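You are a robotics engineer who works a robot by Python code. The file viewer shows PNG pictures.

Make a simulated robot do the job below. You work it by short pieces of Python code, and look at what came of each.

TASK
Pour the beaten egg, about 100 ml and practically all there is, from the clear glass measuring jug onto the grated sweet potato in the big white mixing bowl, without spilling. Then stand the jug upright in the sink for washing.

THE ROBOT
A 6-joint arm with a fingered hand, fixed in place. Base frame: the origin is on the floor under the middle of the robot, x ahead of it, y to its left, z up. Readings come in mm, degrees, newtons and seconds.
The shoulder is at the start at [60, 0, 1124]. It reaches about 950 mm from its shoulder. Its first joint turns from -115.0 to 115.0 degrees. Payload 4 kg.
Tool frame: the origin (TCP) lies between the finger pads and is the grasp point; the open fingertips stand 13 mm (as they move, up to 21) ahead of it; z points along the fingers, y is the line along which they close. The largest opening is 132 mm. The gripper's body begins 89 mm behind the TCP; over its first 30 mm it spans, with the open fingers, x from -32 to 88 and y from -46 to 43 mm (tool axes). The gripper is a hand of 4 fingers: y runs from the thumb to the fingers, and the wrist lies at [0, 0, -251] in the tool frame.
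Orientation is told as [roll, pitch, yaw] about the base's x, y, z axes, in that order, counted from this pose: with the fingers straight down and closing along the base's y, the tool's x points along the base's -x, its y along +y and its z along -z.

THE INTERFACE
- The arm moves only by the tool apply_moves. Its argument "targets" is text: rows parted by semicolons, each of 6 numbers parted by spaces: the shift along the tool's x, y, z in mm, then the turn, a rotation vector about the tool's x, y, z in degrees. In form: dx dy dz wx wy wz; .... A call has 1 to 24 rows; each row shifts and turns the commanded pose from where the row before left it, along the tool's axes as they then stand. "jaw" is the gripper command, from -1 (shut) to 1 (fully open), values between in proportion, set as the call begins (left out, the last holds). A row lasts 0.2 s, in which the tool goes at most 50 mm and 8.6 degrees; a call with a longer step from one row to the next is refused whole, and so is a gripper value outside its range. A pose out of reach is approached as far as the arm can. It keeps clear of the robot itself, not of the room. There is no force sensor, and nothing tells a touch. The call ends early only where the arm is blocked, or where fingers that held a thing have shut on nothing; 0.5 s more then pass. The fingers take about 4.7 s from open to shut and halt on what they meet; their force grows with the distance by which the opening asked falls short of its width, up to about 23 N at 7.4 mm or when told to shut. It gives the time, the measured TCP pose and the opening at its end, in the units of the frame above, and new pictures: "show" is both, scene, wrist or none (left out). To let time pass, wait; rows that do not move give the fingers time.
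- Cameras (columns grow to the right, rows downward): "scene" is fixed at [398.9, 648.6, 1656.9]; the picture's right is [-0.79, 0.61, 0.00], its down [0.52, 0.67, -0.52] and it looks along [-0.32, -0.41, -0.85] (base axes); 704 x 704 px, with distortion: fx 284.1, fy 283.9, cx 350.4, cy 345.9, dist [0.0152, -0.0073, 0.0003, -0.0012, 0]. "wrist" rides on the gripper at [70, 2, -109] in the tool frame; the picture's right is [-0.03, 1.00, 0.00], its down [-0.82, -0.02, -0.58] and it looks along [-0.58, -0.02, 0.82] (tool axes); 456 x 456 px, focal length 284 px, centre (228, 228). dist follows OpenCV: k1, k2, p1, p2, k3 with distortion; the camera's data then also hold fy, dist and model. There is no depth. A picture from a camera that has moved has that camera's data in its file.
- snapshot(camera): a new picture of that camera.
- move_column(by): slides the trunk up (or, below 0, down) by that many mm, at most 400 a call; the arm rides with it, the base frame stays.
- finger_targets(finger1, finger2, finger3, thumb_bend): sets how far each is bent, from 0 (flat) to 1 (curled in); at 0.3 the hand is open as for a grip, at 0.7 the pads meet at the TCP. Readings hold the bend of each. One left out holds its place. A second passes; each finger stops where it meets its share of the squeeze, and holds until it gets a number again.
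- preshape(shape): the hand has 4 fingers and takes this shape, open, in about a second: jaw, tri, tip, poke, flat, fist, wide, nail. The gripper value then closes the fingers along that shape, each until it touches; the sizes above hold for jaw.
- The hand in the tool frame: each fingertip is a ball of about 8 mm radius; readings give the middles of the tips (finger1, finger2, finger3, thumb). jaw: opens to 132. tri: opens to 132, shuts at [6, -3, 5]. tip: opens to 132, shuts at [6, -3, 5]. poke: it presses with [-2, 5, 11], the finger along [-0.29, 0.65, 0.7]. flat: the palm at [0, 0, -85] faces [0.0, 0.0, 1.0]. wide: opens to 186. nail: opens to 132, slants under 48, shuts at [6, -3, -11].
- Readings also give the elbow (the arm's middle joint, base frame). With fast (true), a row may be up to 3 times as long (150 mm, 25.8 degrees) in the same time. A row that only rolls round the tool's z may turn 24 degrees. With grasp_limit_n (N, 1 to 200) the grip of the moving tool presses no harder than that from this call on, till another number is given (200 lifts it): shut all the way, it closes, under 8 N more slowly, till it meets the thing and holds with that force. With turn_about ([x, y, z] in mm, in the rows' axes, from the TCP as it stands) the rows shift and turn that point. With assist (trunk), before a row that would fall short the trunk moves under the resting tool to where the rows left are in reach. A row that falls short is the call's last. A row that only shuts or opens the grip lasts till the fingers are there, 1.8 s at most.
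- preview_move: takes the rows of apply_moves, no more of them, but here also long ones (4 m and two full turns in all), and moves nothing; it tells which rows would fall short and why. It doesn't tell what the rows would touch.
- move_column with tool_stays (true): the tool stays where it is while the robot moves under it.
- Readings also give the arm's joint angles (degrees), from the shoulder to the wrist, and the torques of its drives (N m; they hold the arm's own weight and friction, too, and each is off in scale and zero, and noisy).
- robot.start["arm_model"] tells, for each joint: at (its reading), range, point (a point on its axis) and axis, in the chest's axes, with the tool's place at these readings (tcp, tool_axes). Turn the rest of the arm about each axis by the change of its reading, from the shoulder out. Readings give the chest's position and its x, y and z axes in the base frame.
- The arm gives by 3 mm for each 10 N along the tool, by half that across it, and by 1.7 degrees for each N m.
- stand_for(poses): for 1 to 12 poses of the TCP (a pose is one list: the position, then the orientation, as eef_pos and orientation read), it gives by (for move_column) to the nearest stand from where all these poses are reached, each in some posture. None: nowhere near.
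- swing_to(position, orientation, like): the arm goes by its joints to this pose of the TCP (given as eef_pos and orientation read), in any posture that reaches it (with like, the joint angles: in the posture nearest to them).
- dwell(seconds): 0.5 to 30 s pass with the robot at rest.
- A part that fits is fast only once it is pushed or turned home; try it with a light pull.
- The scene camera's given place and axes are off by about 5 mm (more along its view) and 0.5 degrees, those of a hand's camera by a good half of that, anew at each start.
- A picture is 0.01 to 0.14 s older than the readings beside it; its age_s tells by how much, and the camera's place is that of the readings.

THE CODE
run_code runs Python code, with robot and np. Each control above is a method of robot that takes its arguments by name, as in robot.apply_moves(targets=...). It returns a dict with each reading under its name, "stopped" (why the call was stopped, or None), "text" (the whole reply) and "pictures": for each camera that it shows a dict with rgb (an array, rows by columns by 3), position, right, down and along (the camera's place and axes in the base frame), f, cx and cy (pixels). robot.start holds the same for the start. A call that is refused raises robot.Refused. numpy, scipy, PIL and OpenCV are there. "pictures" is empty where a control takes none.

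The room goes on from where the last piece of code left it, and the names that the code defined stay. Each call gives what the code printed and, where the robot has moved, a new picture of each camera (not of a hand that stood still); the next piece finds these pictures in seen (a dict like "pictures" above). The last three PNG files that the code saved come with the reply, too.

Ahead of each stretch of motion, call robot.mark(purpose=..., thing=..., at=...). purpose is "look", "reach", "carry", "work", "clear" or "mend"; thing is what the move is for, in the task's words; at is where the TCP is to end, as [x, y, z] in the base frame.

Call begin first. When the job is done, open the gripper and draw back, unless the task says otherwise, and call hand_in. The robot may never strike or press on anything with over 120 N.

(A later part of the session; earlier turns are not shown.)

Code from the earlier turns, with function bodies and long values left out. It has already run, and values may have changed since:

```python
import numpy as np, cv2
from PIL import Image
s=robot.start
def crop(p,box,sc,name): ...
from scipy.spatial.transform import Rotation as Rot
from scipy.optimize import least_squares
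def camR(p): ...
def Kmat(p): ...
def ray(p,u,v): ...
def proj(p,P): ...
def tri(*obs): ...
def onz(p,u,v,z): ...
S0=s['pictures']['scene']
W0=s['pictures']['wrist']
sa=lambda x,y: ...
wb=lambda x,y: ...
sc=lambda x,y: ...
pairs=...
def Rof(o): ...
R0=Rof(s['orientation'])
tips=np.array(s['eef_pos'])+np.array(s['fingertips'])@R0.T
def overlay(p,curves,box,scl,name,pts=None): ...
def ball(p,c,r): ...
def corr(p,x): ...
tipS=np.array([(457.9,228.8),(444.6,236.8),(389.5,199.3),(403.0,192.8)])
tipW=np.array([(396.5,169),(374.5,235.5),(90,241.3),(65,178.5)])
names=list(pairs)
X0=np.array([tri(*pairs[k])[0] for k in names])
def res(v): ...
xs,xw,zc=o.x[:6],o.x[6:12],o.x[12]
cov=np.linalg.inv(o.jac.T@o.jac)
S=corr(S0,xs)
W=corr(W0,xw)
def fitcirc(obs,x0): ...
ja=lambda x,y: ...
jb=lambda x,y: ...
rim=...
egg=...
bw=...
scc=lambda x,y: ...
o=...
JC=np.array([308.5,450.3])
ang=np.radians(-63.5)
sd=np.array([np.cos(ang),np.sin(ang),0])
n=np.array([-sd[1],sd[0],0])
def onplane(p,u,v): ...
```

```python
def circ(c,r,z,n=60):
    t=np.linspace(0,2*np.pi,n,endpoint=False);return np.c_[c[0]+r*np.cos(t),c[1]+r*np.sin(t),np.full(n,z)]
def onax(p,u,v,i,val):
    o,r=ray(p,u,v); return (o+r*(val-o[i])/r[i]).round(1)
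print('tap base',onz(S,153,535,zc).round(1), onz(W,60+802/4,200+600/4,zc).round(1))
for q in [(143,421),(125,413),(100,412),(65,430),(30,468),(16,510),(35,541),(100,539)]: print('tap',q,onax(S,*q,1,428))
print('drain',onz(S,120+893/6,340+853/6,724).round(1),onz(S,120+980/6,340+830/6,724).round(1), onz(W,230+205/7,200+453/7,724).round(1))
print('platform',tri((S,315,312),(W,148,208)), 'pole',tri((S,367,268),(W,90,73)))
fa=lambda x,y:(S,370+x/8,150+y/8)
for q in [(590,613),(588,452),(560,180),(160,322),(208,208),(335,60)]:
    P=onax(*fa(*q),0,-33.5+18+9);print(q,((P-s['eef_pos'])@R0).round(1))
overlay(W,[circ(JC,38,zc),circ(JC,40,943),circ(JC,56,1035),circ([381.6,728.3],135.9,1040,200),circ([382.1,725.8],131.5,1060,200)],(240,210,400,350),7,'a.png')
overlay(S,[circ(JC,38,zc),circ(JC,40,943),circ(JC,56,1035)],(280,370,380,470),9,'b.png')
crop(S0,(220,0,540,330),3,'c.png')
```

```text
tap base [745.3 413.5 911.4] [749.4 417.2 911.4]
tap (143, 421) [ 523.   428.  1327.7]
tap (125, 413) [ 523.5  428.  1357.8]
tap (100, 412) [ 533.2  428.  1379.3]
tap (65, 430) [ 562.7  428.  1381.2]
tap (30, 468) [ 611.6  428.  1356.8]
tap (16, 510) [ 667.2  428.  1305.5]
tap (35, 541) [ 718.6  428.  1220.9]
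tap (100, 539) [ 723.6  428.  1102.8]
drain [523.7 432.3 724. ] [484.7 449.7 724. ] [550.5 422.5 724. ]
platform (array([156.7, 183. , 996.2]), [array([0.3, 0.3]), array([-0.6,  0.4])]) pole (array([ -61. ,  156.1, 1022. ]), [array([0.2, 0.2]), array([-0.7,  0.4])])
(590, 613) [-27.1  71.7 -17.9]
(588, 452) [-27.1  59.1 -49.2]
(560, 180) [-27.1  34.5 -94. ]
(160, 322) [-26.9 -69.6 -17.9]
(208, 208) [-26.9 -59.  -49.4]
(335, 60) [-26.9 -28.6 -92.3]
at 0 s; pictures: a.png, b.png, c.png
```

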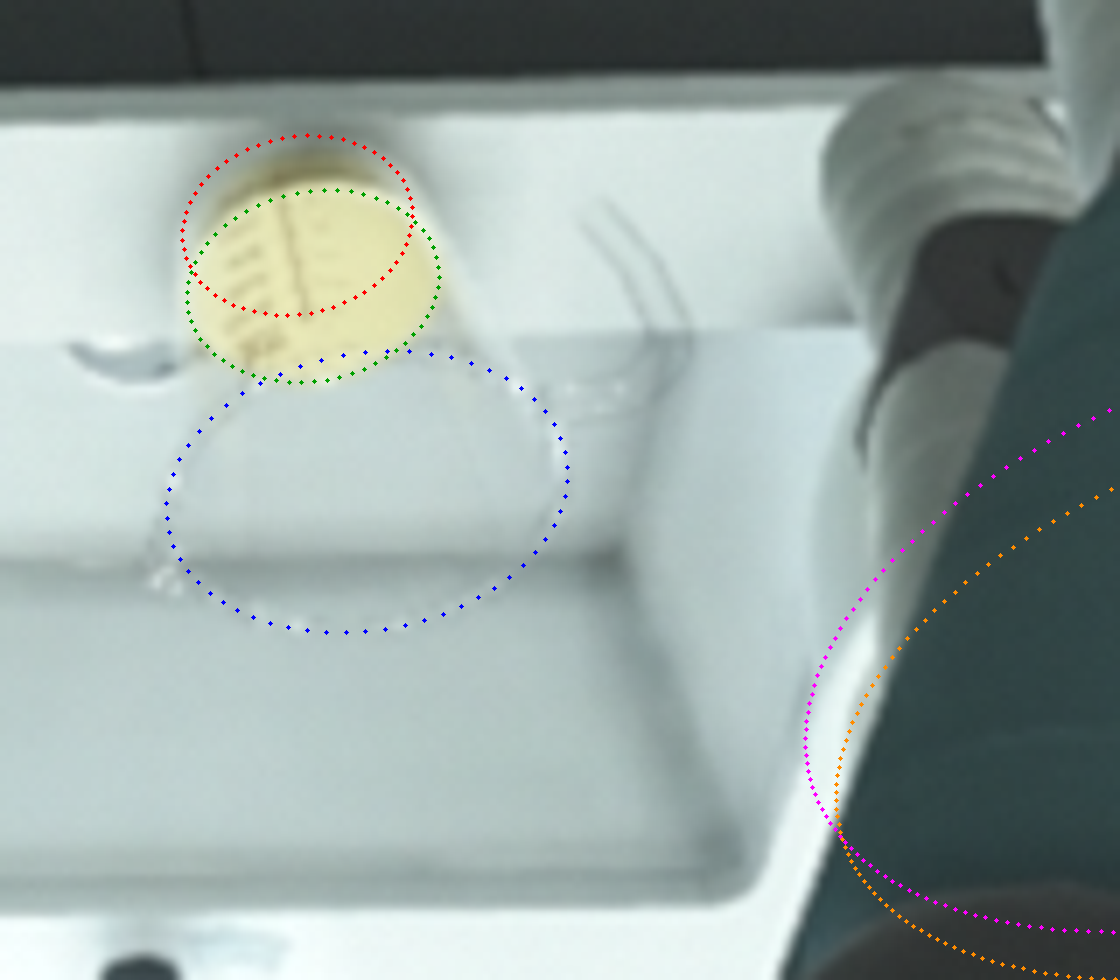

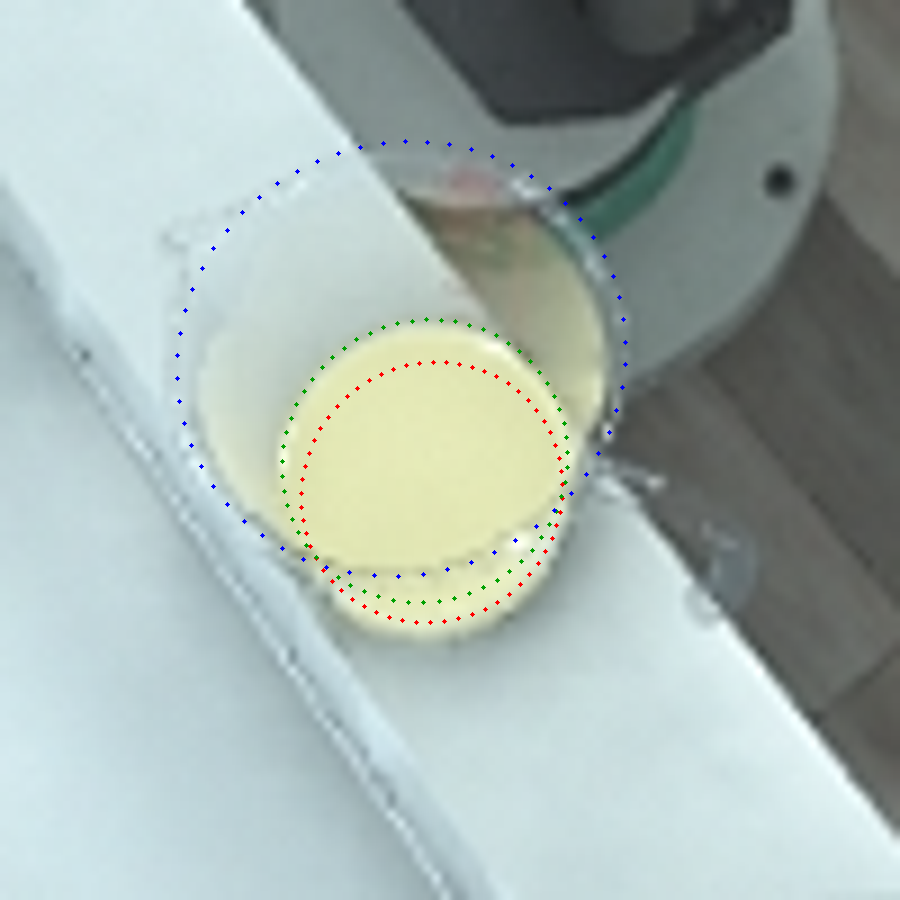

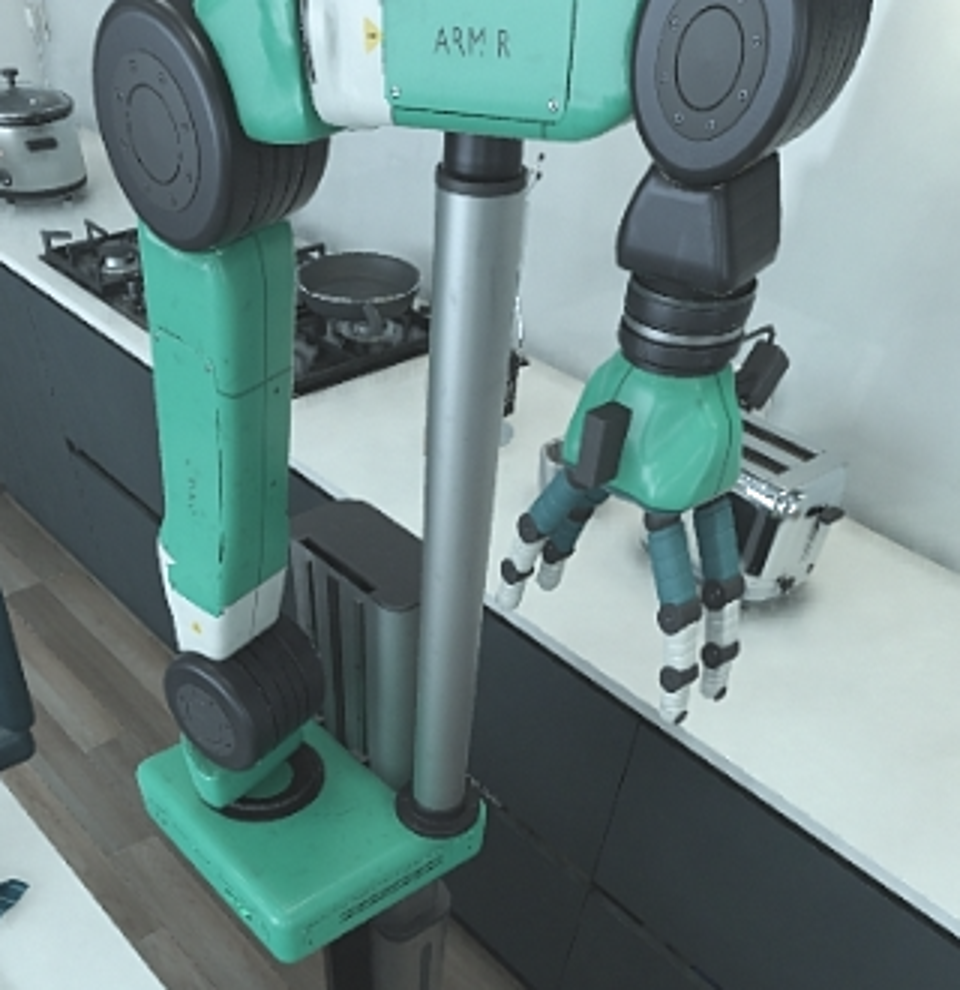

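```python
am=s['arm_model'];AT=np.array(am['at']);PT=np.array(am['point']);AX=np.array(am['axis']);RG=np.array(am['range'])
def fk(q,cz=1125.,full=False):
    R=np.eye(3);t=np.zeros(3);pts=[]
    for i in range(7):
        pts.append(R@PT[i]+t)
        if i==2: continue
        Ri=Rot.from_rotvec(AX[i]/np.linalg.norm(AX[i])*np.radians(q[i]-AT[i])).as_matrix()
        t=R@(PT[i]-Ri@PT[i])+t;R=R@Ri
    off=np.array([-0.5,0,cz])
    p=R@np.array(am['tcp'])+t+off;Rt=R@np.array(am['tool_axes']).T
    return (p,Rt,np.array(pts)+off) if full else (p,Rt)
IDX=[0,1,3,4,5,6]
def ik(p,R,q0,cz=1125.):
    def r(v):
        q=np.zeros(7);q[IDX]=v;a,b=fk(q,cz)
        return np.r_[a-p,200*Rot.from_matrix(b.T@R).as_rotvec()]
    o=least_squares(r,np.array(q0,float)[IDX],method='lm');q=np.zeros(7);q[IDX]=o.x
    return q,np.linalg.norm(o.fun)
def Oof(R): return Rot.from_matrix(R@np.diag([-1.,1,-1])).as_euler('xyz',degrees=True)
Rz=lambda a:Rot.from_euler('z',a,degrees=True).as_matrix()
Rx=lambda a:Rot.from_euler('x',a,degrees=True).as_matrix()
# jug frame: x = approach (a), y = toward handle, z up, origin base centre; spout at -y
def graspR(p,camup=False):
    c,s_=np.cos(np.radians(p)),np.sin(np.radians(p))
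    z=np.array([c,0,-s_]);y=np.array([0,-1. if camup else 1.,0]);return np.c_[np.cross(y,z),y,z]
PITCH=30;HG=58
G_R=graspR(PITCH);G_p=np.array([0,0,HG])-G_R[:,2]*10
LIP=np.array([0,-64,126.])
def tool_from_jug(o,Rj): return o+Rj@G_p,Rj@G_R
def jug_by_lip(L,az,th):
    Rj=Rz(az)@Rx(th);return np.array(L,float)-Rj@LIP,Rj
for cz in (1125,1280):
    print('cz',cz)
    q=[-90,20,0,140,60,-57,-90]
    pg,Rg=tool_from_jug(np.r_[JC,zc],Rz(26.5))
    seq=[('pre',(pg-Rg[:,2]*120,Rg)),('grasp',(pg,Rg)),('lift',tool_from_jug(np.r_[JC,zc+150],Rz(30)))]
    for az,th,L in [(35,15,(390,520,1170)),(40,35,(385,640,1140)),(45,60,(372,720,1100)),(50,80,(372,720,1080)),(50,95,(372,720,1065)),(50,115,(372,720,1060))]:
        seq.append((f'pour{th}',tool_from_jug(*jug_by_lip(L,az,th))))
    seq.append(('back',tool_from_jug(*jug_by_lip((420,660,1120),55,55))))
    seq.append(('over',tool_from_jug(np.array([530,540,1000.]),Rz(70))))
    seq.append(('sink',tool_from_jug(np.array([530,540,724.]),Rz(70))))
    for nme,(p,R) in seq:
        q,e=ik(p,R,q,cz);print(nme,p.round(),Oof(R).round(),'q',q.round(),round(e,1),'wrist',fk(q,cz,True)[2][5].round())
```

```text
cz 1125
pre [ 208.  400. 1034.] [  0. -60.  26.] q [ -99.   29.    0.  142.   78.  -57. -101.] 0.0 wrist [  13.  303. 1160.]
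grasp [301. 446. 974.] [  0. -60.  26.] q [-82.  41.   0. 133.  59. -57. -96.] 0.0 wrist [ 106.  349. 1100.]
lift [ 301.  446. 1124.] [  0. -60.  30.] q [ -81.   17.    0.  131.   73.  -45. -125.] 0.0 wrist [ 113.  337. 1250.]
pour15 [ 338.  579. 1126.] [ 28. -57.  11.] q [ -74.   29.    0.  111.   61.  -31. -114.] 0.0 wrist [ 179.  427. 1247.]
pour35 [ 321.  702. 1125.] [ 54. -45.  -5.] q [-74.  40.   0.  92.  42. -22. -84.] 0.0 wrist [ 201.  507. 1228.]
pour60 [ 305.  775. 1124.] [ 74. -26. -11.] q [-73.  49.   0.  82.   3. -26. -29.] 0.0 wrist [ 228.  544. 1187.]
pour80 [ 310.  760. 1132.] [ 85.  -9. -10.] q [-68.  50.   0.  87. -17. -43.   3.] 0.0 wrist [ 265.  514. 1154.]
pour95 [ 323.  750. 1134.] [ 93.   4. -10.] q [-66.  52.   0.  89. -17. -55.  15.] 0.0 wrist [ 279.  503. 1123.]
pour115 [ 343.  733. 1145.] [103.  21.  -8.] q [-65.  55.   0.  90. -13. -68.  30.] 0.0 wrist [ 291.  493. 1092.]
back [ 343.  704. 1136.] [ 71. -30.   0.] q [-63.  41.   0.  93. -34. -32.  -7.] 0.0 wrist [ 302.  466. 1208.]
over [ 527.  532. 1063.] [  0. -60.  70.] q [-40.  42.   0.  97. -61. -30. -49.] 0.0 wrist [ 453.  327. 1189.]
sink [527. 532. 787.] [  0. -60.  70.] q [-40.  75.   0.  87. -38. -46. -78.] 0.0 wrist [453. 327. 913.]
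cz 1280
pre [ 208.  400. 1034.] [  0. -60.  26.] q [-99.  57.   0. 138.  65. -65. -74.] 0.0 wrist [  13.  303. 1160.]
grasp [301. 446. 974.] [  0. -60.  26.] q [-82.  66.   0. 124.  51. -66. -80.] 0.0 wrist [ 106.  349. 1100.]
lift [ 301.  446. 1124.] [  0. -60.  30.] q [-81.  41.   0. 135.  53. -58. -93.] 0.0 wrist [ 113.  337. 1250.]
pour15 [ 338.  579. 1126.] [ 28. -57.  11.] q [-74.  47.   0. 114.  39. -45. -86.] 0.0 wrist [ 179.  427. 1247.]
pour35 [ 321.  702. 1125.] [ 54. -45.  -5.] q [-74.  56.   0.  94.  25. -37. -64.] 0.0 wrist [ 201.  507. 1228.]
pour60 [ 305.  775. 1124.] [ 74. -26. -11.] q [-73.  65.   0.  81.   2. -41. -28.] 0.0 wrist [ 228.  544. 1187.]
pour80 [ 310.  760. 1132.] [ 85.  -9. -10.] q [-68.  67.   0.  83. -14. -56.  -2.] 0.0 wrist [ 265.  514. 1154.]
pour95 [ 323.  750. 1134.] [ 93.   4. -10.] q [-66.  71.   0.  83. -15. -66.  11.] 0.0 wrist [ 279.  503. 1123.]
pour115 [ 343.  733. 1145.] [103.  21.  -8.] q [-65.  74.   0.  81. -13. -78.  27.] 0.0 wrist [ 291.  493. 1092.]
back [ 343.  704. 1136.] [ 71. -30.   0.] q [-62.  58.   0.  94. -24. -47. -20.] 0.0 wrist [ 302.  466. 1208.]
over [ 527.  532. 1063.] [  0. -60.  70.] q [-40.  59.   0.  96. -42. -40. -71.] 0.0 wrist [ 453.  327. 1189.]
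sink [527. 532. 787.] [  0. -60.  70.] q [-40.  99.   0.  63. -39. -44. -77.] 0.0 wrist [453. 327. 913.]
at 0 s; pictures: none, as the robot has not moved
```

```python
pg,Rg=tool_from_jug(np.r_[JC,zc],Rz(26.5))
ppre=pg-Rg[:,2]*115
qpre,e=ik(ppre,Rg,[-99,29,0,142,78,-57,-101]);print(qpre.round(1),ppre.round(1),Oof(Rg))
for u in np.linspace(0,1,11):
    q=AT+(qpre-AT)*u;p,R,pts=fk(q,1125,True);print(round(u,1),p.round(),R[:,2].round(2),'wrist',pts[5].round(),'cam',(p+R@[88,0,-109]).round())
print('back counter edge',onz(S,640,380,910).round(),onz(S,385,203,910).round())
print(robot.stand_for(poses=[list(ppre)+list(Oof(Rg)),list(pg)+list(Oof(Rg))])['text'])
```

```text
[ -98.    29.1    0.   141.5   77.   -57.4 -100.6] [ 211.6  402.  1031.9] [ 1.59027734e-15 -6.00000000e+01  2.65000000e+01]
0.0 [ -34.  333. 1320.] [-0.  0. -1.] wrist [ -34.  333. 1572.] cam [-122.  333. 1430.]
0.1 [ -75.  377. 1277.] [-0.16  0.08 -0.98] wrist [ -35.  357. 1525.] cam [-143.  353. 1397.]
0.2 [-107.  418. 1240.] [-0.29  0.17 -0.94] wrist [ -35.  375. 1476.] cam [-157.  373. 1363.]
0.3 [-125.  458. 1206.] [-0.37  0.29 -0.88] wrist [ -32.  386. 1428.] cam [-163.  393. 1324.]
0.4 [-124.  495. 1173.] [-0.38  0.42 -0.83] wrist [ -28.  391. 1380.] cam [-160.  414. 1281.]
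0.5 [-100.  525. 1138.] [-0.31  0.54 -0.78] wrist [ -22.  390. 1334.] cam [-147.  432. 1232.]
0.6 [ -56.  542. 1102.] [-0.16  0.64 -0.75] wrist [ -15.  382. 1291.] cam [-122.  445. 1178.]
0.7 [   5.  540. 1066.] [ 0.05  0.68 -0.73] wrist [  -7.  369. 1251.] cam [ -83.  446. 1123.]
0.8 [  76.  515. 1039.] [ 0.3   0.65 -0.7 ] wrist [1.000e+00 3.520e+02 1.215e+03] cam [ -32.  431. 1071.]
0.9 [ 148.  467. 1025.] [ 0.55  0.54 -0.63] wrist [   9.  330. 1184.] cam [  27.  396. 1031.]
1.0 [ 212.  402. 1032.] [ 0.78  0.39 -0.5 ] wrist [  17.  305. 1158.] cam [  88.  340. 1010.]
back counter edge [-476.  895.  910.] [-462. -194.  910.]
by: 0.0
at 0 s; pictures: scene, wrist
```

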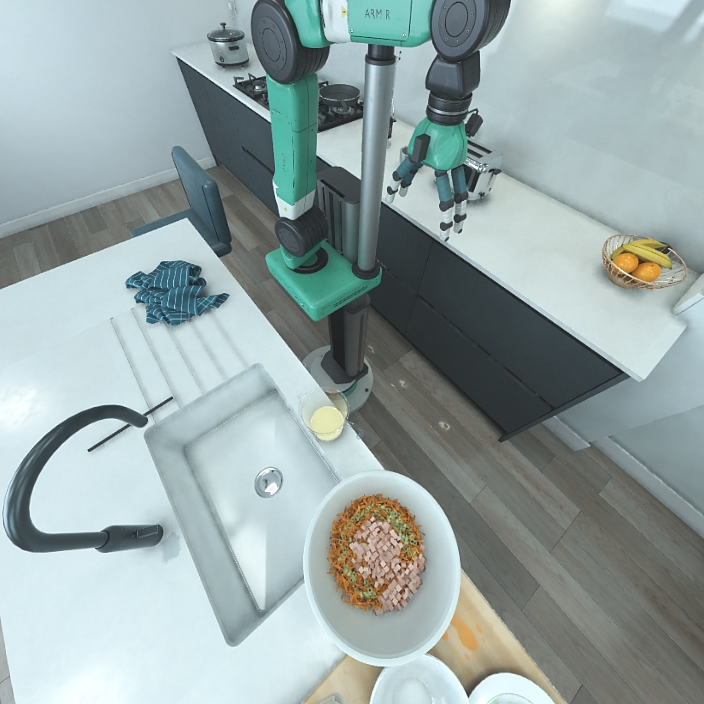

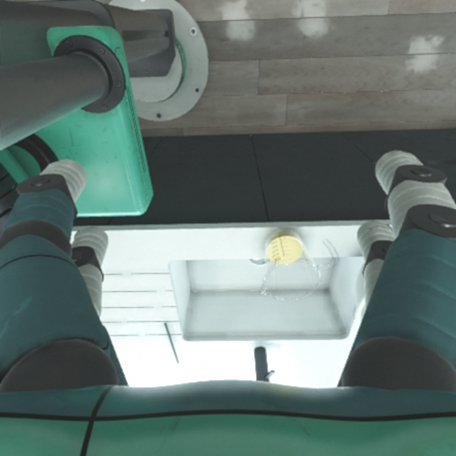

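```python
from scipy.optimize import minimize
def jl(a,b,n=12): return np.array([fk(a+(b-a)*u)[0] for u in np.linspace(0,1,n)])
def dev(P):
    d=P[-1]-P[0];d/=np.linalg.norm(d);Q=P-P[0];return np.linalg.norm(Q-np.outer(Q@d,d),axis=1).max()
for j6 in (-25,-35,-45):
    def mk(v): return np.array([v[0],v[1],0,v[2],v[3],j6,v[4]])
    def cost(v):
        q=mk(v);P=np.r_[jl(AT,q),jl(q,qpre)]
        return np.linalg.norm(np.diff(P,axis=0),axis=1).sum()+2*(np.linalg.norm(q-AT)+np.linalg.norm(q-qpre))
    o=minimize(cost,[-92,12,141,60,-85],bounds=[(-108,-60),(-10,60),(100,142),(0,120),(-170,0)])
    q=mk(o.x);p,R,pts=fk(q,1125,True);P=jl(AT,q)
    print(j6,q.round(1),p.round(),Oof(R).round(),R[:,2].round(2),'dev',dev(P).round(),'wrist',pts[5].round(),'len',np.linalg.norm(np.diff(np.r_[P,jl(q,qpre)],axis=0),axis=1).sum().round())
```

```text
-25 [-84.   12.5   0.  142.   31.4 -25.  -65.4] [ 163.  455. 1076.] [ 37. -34.  13.] [ 0.29  0.69 -0.66] dev 116.0 wrist [  89.  282. 1243.] len 523.0
-35 [-86.7  16.5   0.  142.   34.4 -35.  -70.7] [ 168.  472. 1075.] [ 38. -42.  14.] [ 0.37  0.72 -0.59] dev 135.0 wrist [  76.  291. 1223.] len 559.0
-45 [-91.8  20.1   0.  142.   47.3 -45.  -80.2] [ 175.  470. 1072.] [ 35. -50.  12.] [ 0.5   0.69 -0.53] dev 171.0 wrist [  50.  297. 1204.] len 610.0
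at 0 s; pictures: none, as the robot has not moved
```

```python
q1=np.array([-87,14,0,141.5,38,-27,-70.]);p1,R1=fk(q1)
print(p1.round(1),Oof(R1).round(1),dev(jl(AT,q1)))
T=p1+np.array(s['fingertips'])@R1.T;print(T.round(),np.linalg.norm(T[:,:2]-JC,axis=1).round())
assert np.linalg.norm(T[:,:2]-JC,axis=1).min()>75 or T[:,2].min()>1060
robot.mark(purpose='reach',thing='clear glass measuring jug',at=[float(x) for x in pg.round(1)])
r=robot.swing_to(position=[float(x) for x in p1],orientation=[float(x) for x in Oof(R1)],like=[float(x) for x in q1])
print(r['text'])
```

```text
[ 153.8  459.3 1070.1] [ 36.  -35.1  13.5] 128.45235637678635
[[ 103.  513. 1091.]
 [ 132.  519. 1112.]
 [ 208.  414. 1041.]
 [ 180.  407. 1021.]] [215. 190. 107. 136.]
t: 3.8
eef_pos: [153.7, 458.8, 1070.4]
orientation: [36.1, -35.2, 13.5]
gripper_width: 132.3
shape: jaw
bend: [0.3, 0.3, 0.3, 0.3]
fingertips: [[18.0, 74.3, 6.1], [-18.0, 74.0, 5.7], [-17.9, -74.0, 5.5], [17.2, -73.9, 4.8]]
joint angles: [-87.0, 14.0, 0.0, 141.7, 37.4, -27.3, -69.6]
joint torques: [-0.77, -9.42, -1.2, -4.79, -0.12, -0.88, 0.01]
elbow: [68.6, 128.8, 1492.5]
trunk travel left (down, up): [-831.0, 159.0]
chest position: [-0.6, -0.0, 1125.0]
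chest axes: [[1.0, 0.0, 0.0001], [0.0, 1.0, 0.0], [-0.0001, 0.0, 1.0]]
at 4 s; pictures: scene, wrist
```

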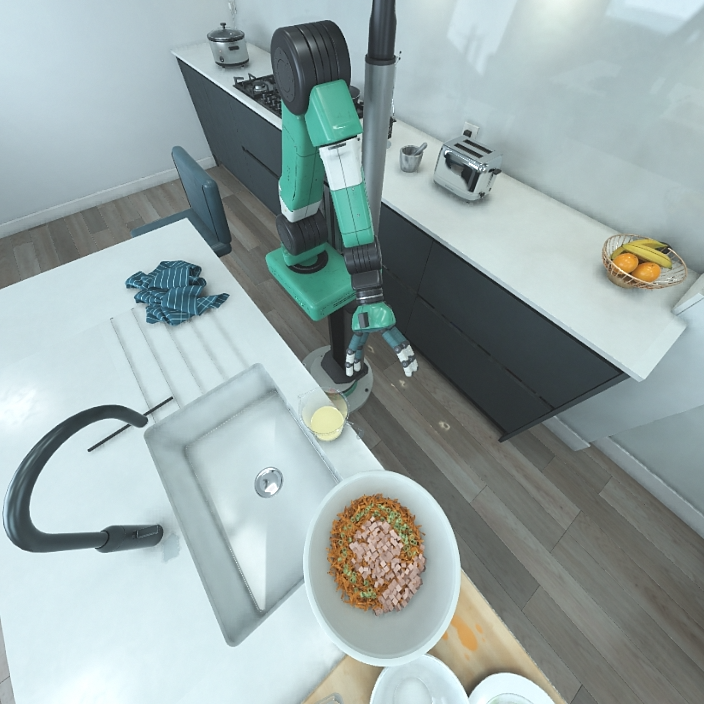

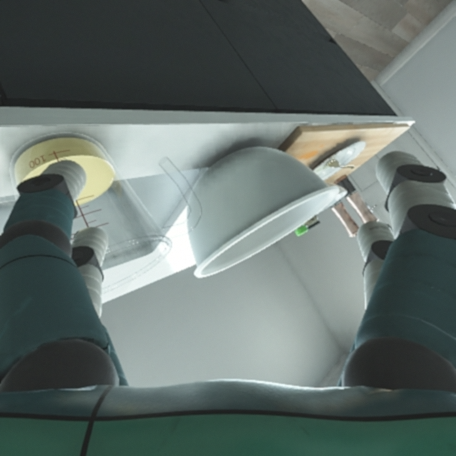

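```python
r1=r;W1raw=seen['wrist'];S1raw=seen['scene'];W1=corr(W1raw,xw);S1=corr(S1raw,xs)
def jugcurves(o,Rj):
    cs=[circ([0,0],40,0),circ([0,0],40,32),circ([0,0],56,124)]
    cs.append(np.array([[0,y,h] for y,h in [(58,108),(77,117),(58,118),(75,126),(90,120),(99,106),(90.6,104),(92.5,84),(100,77),(84.5,46),(92.7,42),(-64,126)]]))
    return [o+c@Rj.T for c in cs]
edge=np.c_[np.full(40,263.5),np.linspace(300,1200,40),np.full(40,zc)]
overlay(W1,jugcurves(np.r_[JC,zc],Rz(26.5))+[circ([381.6,728.3],135.9,1040,100),edge],(0,100,360,310),4,'a.png')
crop(W1,(0,110,230,310),5,'b.png')
tips1=np.array(r1['eef_pos'])+np.array(r1['fingertips'])@Rof(r1['orientation']).T
overlay(S1,[ball(S1,t,8) for t in tips1],(330,290,430,390),9,'c.png')
```

```text
at 4 s; pictures: a.png, b.png, c.png
```

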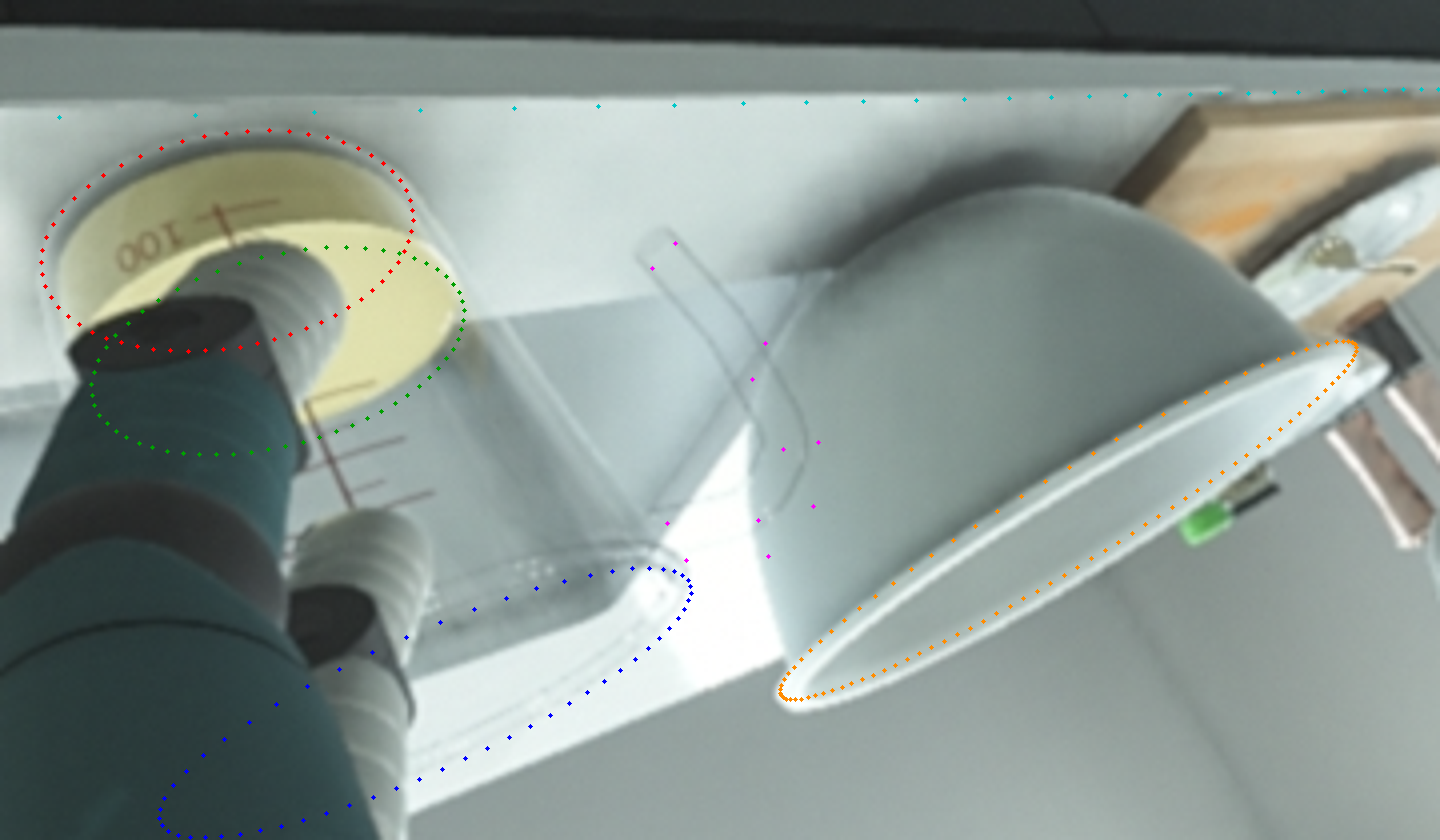

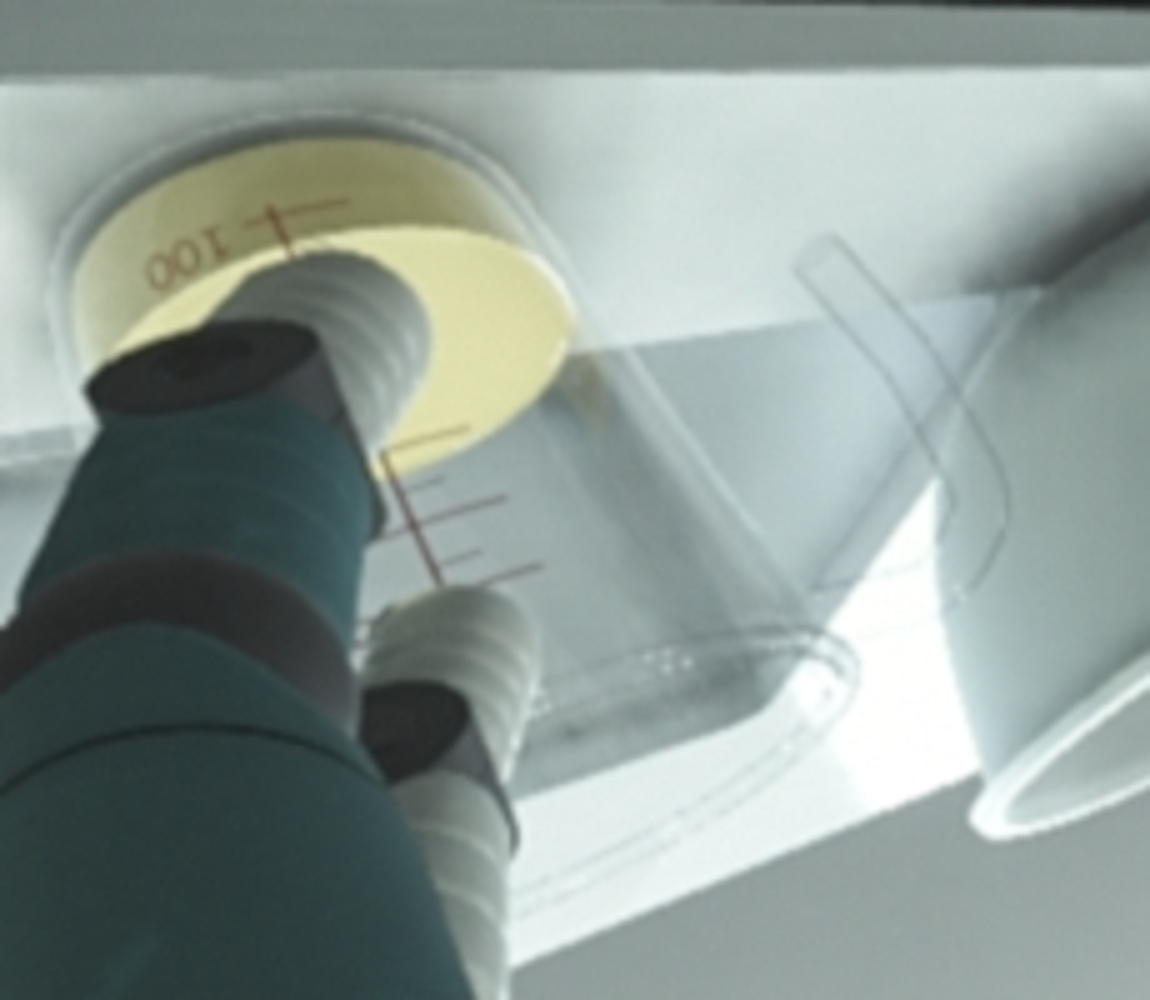

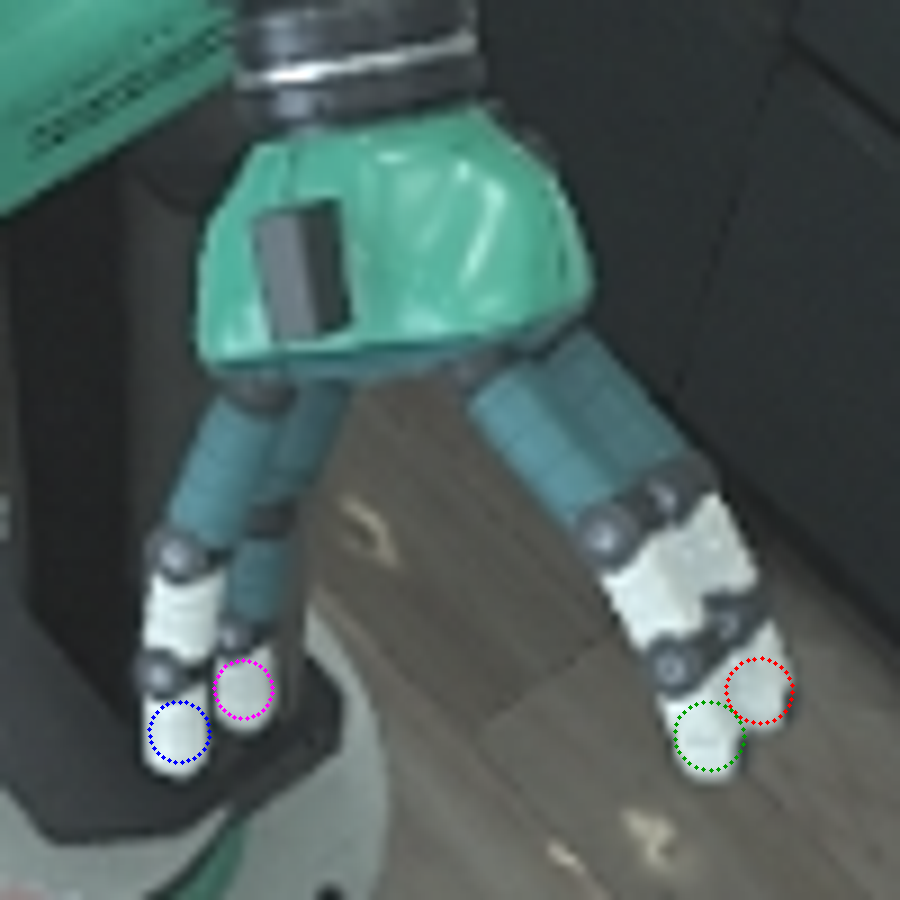

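```python
def rays(p,uv):
    uv=np.array(uv,float);d=np.array(p.get('dist',np.zeros(5)),float)
    x=cv2.undistortPoints(uv[:,None],Kmat(p),d)[:,0];r=np.c_[x,np.ones(len(x))]@camR(p)
    return r/np.linalg.norm(r,axis=1)[:,None]
def curve_res(p,C,uv,closed=True):
    q=proj(p,C);a=q if closed else q[:-1];b=np.roll(q,-1,0) if closed else q[1:];d=b-a;out=[]
    for u in np.array(uv,float):
        t=np.clip(((u-a)*d).sum(1)/(d*d).sum(1),0,1);e=u-a-d*t[:,None];i=np.linalg.norm(e,axis=1).argmin()
        out.append((d[i,0]*e[i,1]-d[i,1]*e[i,0])/np.linalg.norm(d[i]))
    return np.array(out)
U=lambda org,scl,L:np.array(org)+np.array(L,float)/scl
raw={'S':S0,'W0':W0,'W1':W1raw}
OBS=[('rim','S',U((280,370),9,[(520,180),(598,263),(624,330),(612,430),(562,508),(480,558),(390,576),(310,561),(238,517),(187,450)]),0.6),
('rim','W0',U((230,200),7,[(328,452),(400,422),(500,417),(590,454),(633,520),(613,617),(552,668),(470,699),(367,699),(272,498)]),0.8),
('rim','W1',U((0,110),5,[(780,629),(830,639),(858,675),(835,725),(750,795),(640,862),(530,912),(600,672),(700,643)]),1.0),
('egg','S',U((280,370),9,[(430,322),(520,357),(573,440),(278,470),(330,362)]),0.7),
('egg','W0',U((230,200),7,[(390,250),(480,285),(510,345),(470,415),(370,455),(285,425),(260,365),(300,285)]),0.7),
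('egg','W1',U((0,110),5,[(420,227),(500,238),(555,280),(572,325),(540,390),(470,448),(400,476),(300,237),(220,268),(150,315),(112,352)]),0.7),
('base','W1',U((0,110),5,[(330,112),(420,127),(490,168),(230,121),(140,162),(70,224)]),1.0),
('edge','S',U((280,370),9,[(245,0),(350,137),(640,515),(895,835)]),0.5),
('edge','W0',U((230,200),7,[(0,195),(880,175)]),0.5),
('edge','W1',np.r_[U((0,110),5,[(5,83),(500,71),(1100,66)]),[[300,122.5]]],0.5),
('sinkedge','W0',U((230,200),7,[(0,415),(900,398)]),0.5),
('sinkedge','W1',U((0,110),5,[(640,345),(800,318),(950,297)]),0.5),
('bowl','S',U((100,330),3,bw),0.8),
('bowl','W1',U((0,100),4,[(776,690),(800,712),(900,680),(1050,603),(1200,505),(1300,415),(1355,350),(1290,350),(1150,415),(1000,502),(860,608)]),1.0)]
tipS1=U((330,290),9,[(760,696),(708,746),(179,742),(245,697)])
GN=['zc','jx','jy','zr','rr','ze','re','rb','xe','xs','bx','by','bz','br']
def res2(v):
    xs,xw=v[:6],v[6:12];g=dict(zip(GN,v[12:26]));X=v[26:].reshape(-1,3)
    cam={k:corr(p,xs if k=='S' else xw) for k,p in raw.items()};r=[]
    r+=list(xs/[3,3,6,.35,.35,.35])+list(xw/[2,2,3,.2,.2,.2])
    r+=list((proj(cam['S'],tips)-tipS).ravel()/0.7)+list((proj(cam['S'],tips1)-tipS1).ravel()/0.7)+list((proj(cam['W0'],tips)-tipW).ravel()/1.5)
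    for k,P in zip(names,X):
        w=0.5 if ('stick' in k or 'groove' in k) else 1.0
        r+=list((proj(cam['S'],P)[0]-pairs[k][0][1:])/w)+list((proj(cam['W0'],P)[0]-pairs[k][1][1:])/w)
        if 'sink' in k or 'groove' in k: r.append((P[2]-g['zc'])/0.5)
        if 'stick' in k: r.append((P[2]-g['zc']-4)/1.5)
    c=[g['jx'],g['jy']];ln=lambda x:np.c_[np.full(30,x),np.linspace(270,1200,30),np.full(30,g['zc'])]
    C={'rim':circ(c,g['rr'],g['zr'],120),'egg':circ(c,g['re'],g['ze'],120),'base':circ(c,g['rb'],g['zc']+1,120),'edge':ln(g['xe']),'sinkedge':ln(g['xs']),'bowl':circ([g['bx'],g['by']],g['br'],g['bz'],160)}
    for k,cn,uv,w in OBS: r+=list(curve_res(cam[cn],C[k],uv,'edge' not in k)/w)
    return np.array(r)
v0=np.r_[xs,xw,910,308.5,450,1030,56,938,39,40,263,358,381.6,728,1042,136,X0.ravel()]
o=least_squares(res2,v0,loss='soft_l1');v0=o.x
sd_=np.sqrt(np.diag(np.linalg.inv(o.jac.T@o.jac)))
xs,xw=o.x[:6],o.x[6:12];g=dict(zip(GN,o.x[12:26]))
print(xs.round(2),xw.round(2),o.cost,len(o.fun))
for i,k in enumerate(GN): print(k,round(g[k],1),round(sd_[12+i],1))
for k,P in zip(names,o.x[26:].reshape(-1,3)): print(k,P.round(1))
S=corr(S0,xs);W=corr(W0,xw);W1=corr(W1raw,xw);zc=g['zc'];JC=np.array([g['jx'],g['jy']])
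sp=tri((S,280+170/9,370+238/9),(W,230+228/7,200+652/7));print('spout',sp,np.degrees(np.arctan2(*(sp[0][:2]-JC)[::-1])),np.linalg.norm(sp[0][:2]-JC))
he=tri((S,330+455/16,400+598/16),(W,230+663/7,200+281/7),(W1,815/5,110+250/5));print('handle end',he,np.degrees(np.arctan2(*(he[0][:2]-JC)[::-1])),np.linalg.norm(he[0][:2]-JC))
```

```text
[ 1.48 -0.11  3.75 -0.17 -0.58  0.13] [-0.4   0.86 -2.64 -0.39  0.45 -0.06] 40.543262549800744 185
zc 908.0 1.2
jx 306.4 1.1
jy 448.9 0.7
zr 1031.6 0.8
rr 56.3 0.5
ze 937.5 0.9
re 41.0 0.3
rb 38.0 0.8
xe 261.2 1.2
xs 353.8 1.9
bx 379.8 1.4
by 725.6 1.4
bz 1038.2 0.9
br 135.8 0.6
stick near [595.  129.7 911.2]
stick far [805.2 139.9 912.3]
sink near right [358.1 175.9 907.9]
sink far right [685.1 175.3 907.9]
sink far left [685.5 674.2 907.9]
floor far right [675.  178.  717.3]
floor far left [676.3 674.5 718.2]
groove1 [393.9 170.6 908.1]
groove4 [591.3 169.9 907.9]
groove5 [655.4 169.  907.9]
spout (array([ 335.8,  390.1, 1035.7]), [array([0.3, 0.2]), array([-0.4,  0.2])]) -63.415585517104475 65.72141828619128
handle end (array([270.6, 529.8, 947.6]), [array([-0.1, -0. ]), array([ 0.1, -0.2]), array([-0. ,  0.2])]) 113.85663875217689 88.48723533590137
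at 4 s; pictures: none, as the robot has not moved
```

```python
AZ=24.5
def inplane(p,uv,o_=None,Rj=None):
    o_=np.r_[JC,zc] if o_ is None else o_;Rj=Rz(AZ) if Rj is None else Rj
    c=Rj.T@(p['position']-o_);d=rays(p,uv)@Rj;P=c+d*(-c[0]/d[:,:1]);return P[:,1:].round(1)
def silh(p,uv):
    c=p['position']-np.r_[JC,zc];d=rays(p,uv);t=-(d[:,:2]@c[:2])/(d[:,:2]**2).sum(1);P=c+d*t[:,None];return np.c_[np.linalg.norm(P[:,:2],axis=1),P[:,2]].round(1)
print('inner',inplane(W1,U((0,110),5,[(795,265),(860,340),(920,435),(955,505),(935,550),(880,573),(815,590)])).tolist())
print('outer',inplane(W1,U((0,110),5,[(835,235),(900,310),(965,400),(1005,490),(990,565),(945,612)])).tolist())
print('wall',silh(W1,U((0,110),5,[(525,205),(570,262),(640,350),(720,470),(800,590),(48,300),(58,380)])).tolist())
def rw(h): return 39+ (55-39)*h/120
def finger_pts(yt):
    # approximate centre line of a finger with its tip at y=yt
    f=(74-yt)/33;zt=5+8*(1-(1-f)**2)
    J=np.array([[30,-94],[59-14*f,-49+5*f],[70-25*f,-18+7*f],[yt,zt]]);rad=[11,10.5,9.5,8]
    P=[];Rr=[]
    for i in range(3):
        for u in np.linspace(0,1,8): P.append(J[i]*(1-u)+J[i+1]*u);Rr.append(rad[i]*(1-u)+rad[i+1]*u)
    return np.array(P),np.array(Rr)
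body=np.concatenate([circ([0,0],rw(h),h,180) for h in np.linspace(0,124,63)])
hl=np.array([[56,111],[75,113],[88,107],[94,95],[94,75],[92,58],[88,39]]);hl=np.concatenate([np.linspace(a,b,8) for a,b in zip(hl[:-1],hl[1:])])
hand=np.concatenate([np.c_[np.full(len(hl),x),hl] for x in (-3,0,3)])
from scipy.spatial import cKDTree
tb,th_=cKDTree(body),cKDTree(hand)
for pitch,hg,dz in [(30,56,10),(30,56,6),(27,56,8)]:
  GR=graspR(pitch);Gp=np.array([0,0,hg])-GR[:,2]*dz
  for yt in (68,55):
    P,Rr=finger_pts(yt);out=[]
    for x in (18,-18):
        Q=Gp+np.c_[np.full(len(P),x),P]@GR.T;db=tb.query(Q)[0]-Rr
        out.append((x,'body',[db[i*8:i*8+8].min().round(1) for i in range(3)],'handle',(th_.query(Q)[0]-Rr-5).min().round(1)))
    palm=Gp+np.array([[x,0,-85] for x in np.linspace(-35,35,20)])@GR.T
    print(pitch,hg,dz,yt,str(out).replace('np.float64',''),'palm',tb.query(palm)[0].min().round(1))
```

```text
inner [[83.3, 41.5], [87.3, 62.4], [88.4, 86.3], [87.6, 102.6], [79.9, 109.2], [68.6, 108.7], [56.4, 106.4]]
outer [[93.6, 38.4], [97.6, 59.7], [99.9, 83.3], [97.8, 104.1], [87.8, 116.6], [75.8, 121.2]]
wall [[41.4, 8.7], [44.1, 24.6], [48.2, 48.6], [51.0, 78.4], [53.7, 106.9], [40.4, 1.4], [43.5, 18.3]]
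30 56 10 68 [(18, 'body', [(22.8), (17.0), (15.8)], 'handle', (8.7)), (-18, 'body', [(6.9), (5.5), (7.0)], 'handle', (12.9))] palm 12.9
30 56 10 55 [(18, 'body', [(18.0), (7.4), (3.2)], 'handle', (20.3)), (-18, 'body', [(1.7), (-3.0), (-3.0)], 'handle', (13.6))] palm 12.9
30 56 6 68 [(18, 'body', [(20.7), (15.9), (15.1)], 'handle', (7.5)), (-18, 'body', [(5.0), (4.3), (6.7)], 'handle', (13.1))] palm 8.9
30 56 6 55 [(18, 'body', [(15.8), (6.2), (3.0)], 'handle', (20.0)), (-18, 'body', [(-0.1), (-3.6), (-3.2)], 'handle', (13.4))] palm 8.9
27 56 8 68 [(18, 'body', [(22.5), (16.6), (15.4)], 'handle', (7.8)), (-18, 'body', [(7.6), (5.8), (7.2)], 'handle', (12.9))] palm 12.7
27 56 8 55 [(18, 'body', [(17.6), (6.8), (3.0)], 'handle', (20.1)), (-18, 'body', [(2.3), (-2.8), (-2.9)], 'handle', (15.0))] palm 12.7
at 4 s; pictures: none, as the robot has not moved
```

```python
HG=57;G_R=graspR(30);G_p=np.array([0,0,HG])-G_R[:,2]*4
def orth(R): u,_,vt=np.linalg.svd(R);return u@vt
cmd=(p1.copy(),orth(R1))
def rows_for(poses,start):
    p,R=start;rows=[]
    for pn,Rn in poses:
        Rn=orth(Rn);rows.append(np.r_[R.T@(pn-p),np.degrees(Rot.from_matrix(R.T@Rn).as_rotvec())]);p,R=pn,Rn
    return np.array(rows)
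txt=lambda rows:'; '.join(' '.join(f'{x:.3f}' for x in r) for r in rows)
def go(poses,**kw):
    global cmd,r
    rows=rows_for(poses,cmd)
    print('max step',np.linalg.norm(rows[:,:3],axis=1).max().round(1),np.linalg.norm(rows[:,3:],axis=1).max().round(1),len(rows))
    r=robot.apply_moves(targets=txt(rows),**kw);cmd=(poses[-1][0].copy(),orth(poses[-1][1]))
    print(r['text']);print('stopped',r['stopped'],'err',(np.array(r['eef_pos'])-cmd[0]).round(1),np.degrees(Rot.from_matrix(Rof(r['orientation'])@cmd[1].T).as_rotvec()).round(2))
    return r
def lerp(A,B,u): return A[0]+(B[0]-A[0])*u, A[1]@Rot.from_rotvec(Rot.from_matrix(A[1].T@B[1]).as_rotvec()*u).as_matrix()
ease=lambda n:(1-np.cos(np.pi*np.arange(1,n+1)/n))/2
pg,Rg=tool_from_jug(np.r_[JC,zc],Rz(AZ));ppre=pg-Rg[:,2]*90
path=[lerp(cmd,(ppre,Rg),u) for u in ease(10)]
def rw(h): return np.interp(h,[0,9,25,49,78,107,118,124],[39,41.4,44,48,51,53.7,55,56.3])
body=np.concatenate([circ([0,0],rw(h),h,180) for h in np.linspace(0,124,63)]+[np.linspace([0,-66,127],[x,-50,124],10) for x in(-25,25)]+[np.linspace([0,-66,127],[0,-53,100],10)]);tb=cKDTree(body)
def handpts(yt):
    P,Rr=finger_pts(yt);return np.concatenate([np.c_[np.full(len(P),x),P*[sg,1]] for x in(18,-18) for sg in(1,-1)]),np.tile(Rr,4)
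HP,HR=handpts(69.5);q=np.array(r1['joint angles']);mn=99
for p,R in path+[lerp((ppre,Rg),(pg,Rg),u) for u in ease(6)]:
    Q=(p+HP@R.T-np.r_[JC,zc])@Rz(AZ);q,e=ik(p,R,q)
    print(p.round(),q.round(),(tb.query(Q)[0]-HR).min().round(1),(th_.query(Q)[0]-HR-5).min().round(1))
for p,R in path:
    Q=(p+HP@R.T-np.r_[JC,zc])@Rz(AZ);mn=min(mn,(tb.query(Q)[0]-HR).min())
assert mn>15
go(path,jaw=0.865);
```

```text
[ 156.  458. 1069.] [-87.  14.   0. 142.  40. -28. -72.] 40.0 98.6
[ 161.  455. 1065.] [-88.  15.   0. 142.  45. -29. -76.] 36.1 98.3
[ 170.  450. 1058.] [-89.  17.   0. 141.  51. -32. -82.] 31.0 98.9
[ 181.  444. 1050.] [-91.  19.   0. 141.  58. -37. -88.] 26.5 101.4
[ 193.  437. 1041.] [-92.  22.   0. 141.  63. -42. -92.] 24.1 96.7
[ 205.  430. 1032.] [-93.  25.   0. 140.  67. -47. -95.] 24.4 80.8
[ 216.  424. 1024.] [-94.  28.   0. 140.  71. -51. -97.] 26.6 67.3
[ 225.  419. 1018.] [-94.  31.   0. 139.  73. -55. -98.] 29.5 57.7
[ 230.  416. 1013.] [-94.  33.   0. 139.  74. -57. -99.] 31.7 52.2
[ 232.  415. 1012.] [-94.  34.   0. 138.  75. -58. -99.] 32.5 50.4
[ 237.  417. 1009.] [-94.  34.   0. 138.  74. -57. -99.] 29.8 45.1
[ 250.  423. 1001.] [-91.  36.   0. 137.  71. -57. -98.] 22.2 31.5
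[268. 431. 989.] [-88.  38.   0. 135.  67. -57. -97.] 14.2 17.7
[286. 439. 978.] [-85.  40.   0. 133.  64. -57. -96.] 9.7 12.0
[298. 445. 970.] [-83.  42.   0. 132.  62. -57. -96.] 5.4 7.8
[303. 447. 967.] [-83.  43.   0. 131.  61. -57. -96.] 3.5 5.8
max step 16.6 5.8 10
t: 6.0
eef_pos: [230.6, 414.5, 1011.5]
orientation: [-0.5, -59.8, 25.0]
gripper_width: 123.4
shape: jaw
bend: [0.33, 0.33, 0.33, 0.33]
fingertips: [[18.6, 68.9, 6.2], [-17.9, 68.5, 5.9], [-18.1, -68.3, 6.1], [18.8, -69.6, 4.8]]
joint angles: [-94.7, 33.4, 0.0, 138.2, 75.3, -57.4, -99.7]
joint torques: [-0.74, -13.31, -1.5, -2.67, -0.17, -1.05, -0.04]
elbow: [38.8, 243.6, 1429.5]
joints allow a turn about the tool's z of: [270.0, -70.0]
trunk travel left (down, up): [-831.0, 159.0]
chest position: [-0.6, 0.1, 1125.0]
chest axes: [[1.0, 0.0, 0.0001], [0.0, 1.0, -0.0001], [-0.0001, 0.0001, 1.0]]
stopped None err [-1.7 -0.6 -0.5] [-0.31  0.08  0.07]
at 6 s; pictures: scene, wrist
```

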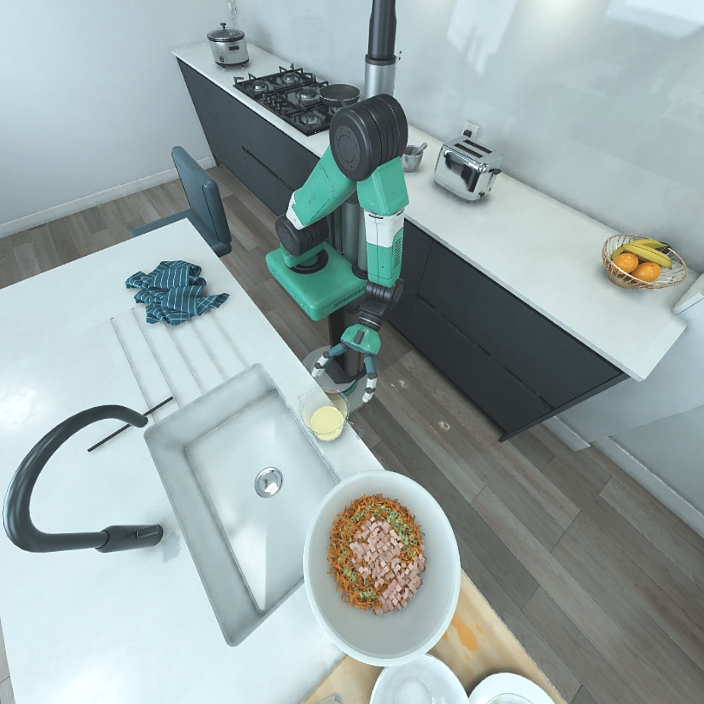

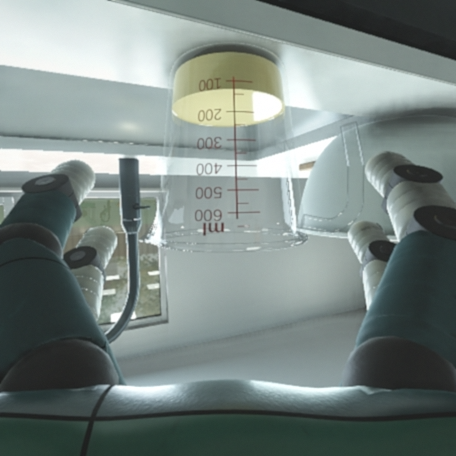

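```python
r2=r;W2raw=seen['wrist'];W2=corr(W2raw,xw)
def jugcurves(o,Rj):
    cs=[circ([0,0],38.5,1),circ([0,0],41,29.5),circ([0,0],56.3,123.6)]
    cs.append(np.array([[0,y,h] for y,h in [[83.3,41.5],[87.3,62.4],[88.4,86.3],[87.6,102.6],[79.9,109.2],[68.6,108.7],[56.4,106.4],[93.6,38.4],[97.6,59.7],[99.9,83.3],[97.8,104.1],[87.8,116.6],[75.8,121.2],(-65.7,127)]]))
    return [o+c@Rj.T for c in cs]
overlay(W2,jugcurves(np.r_[JC,zc],Rz(AZ))+[circ([g['bx'],g['by']],g['br'],g['bz'],100)],(120,30,400,270),5,'a.png')
```

```text
at 6 s; pictures: a.png
```

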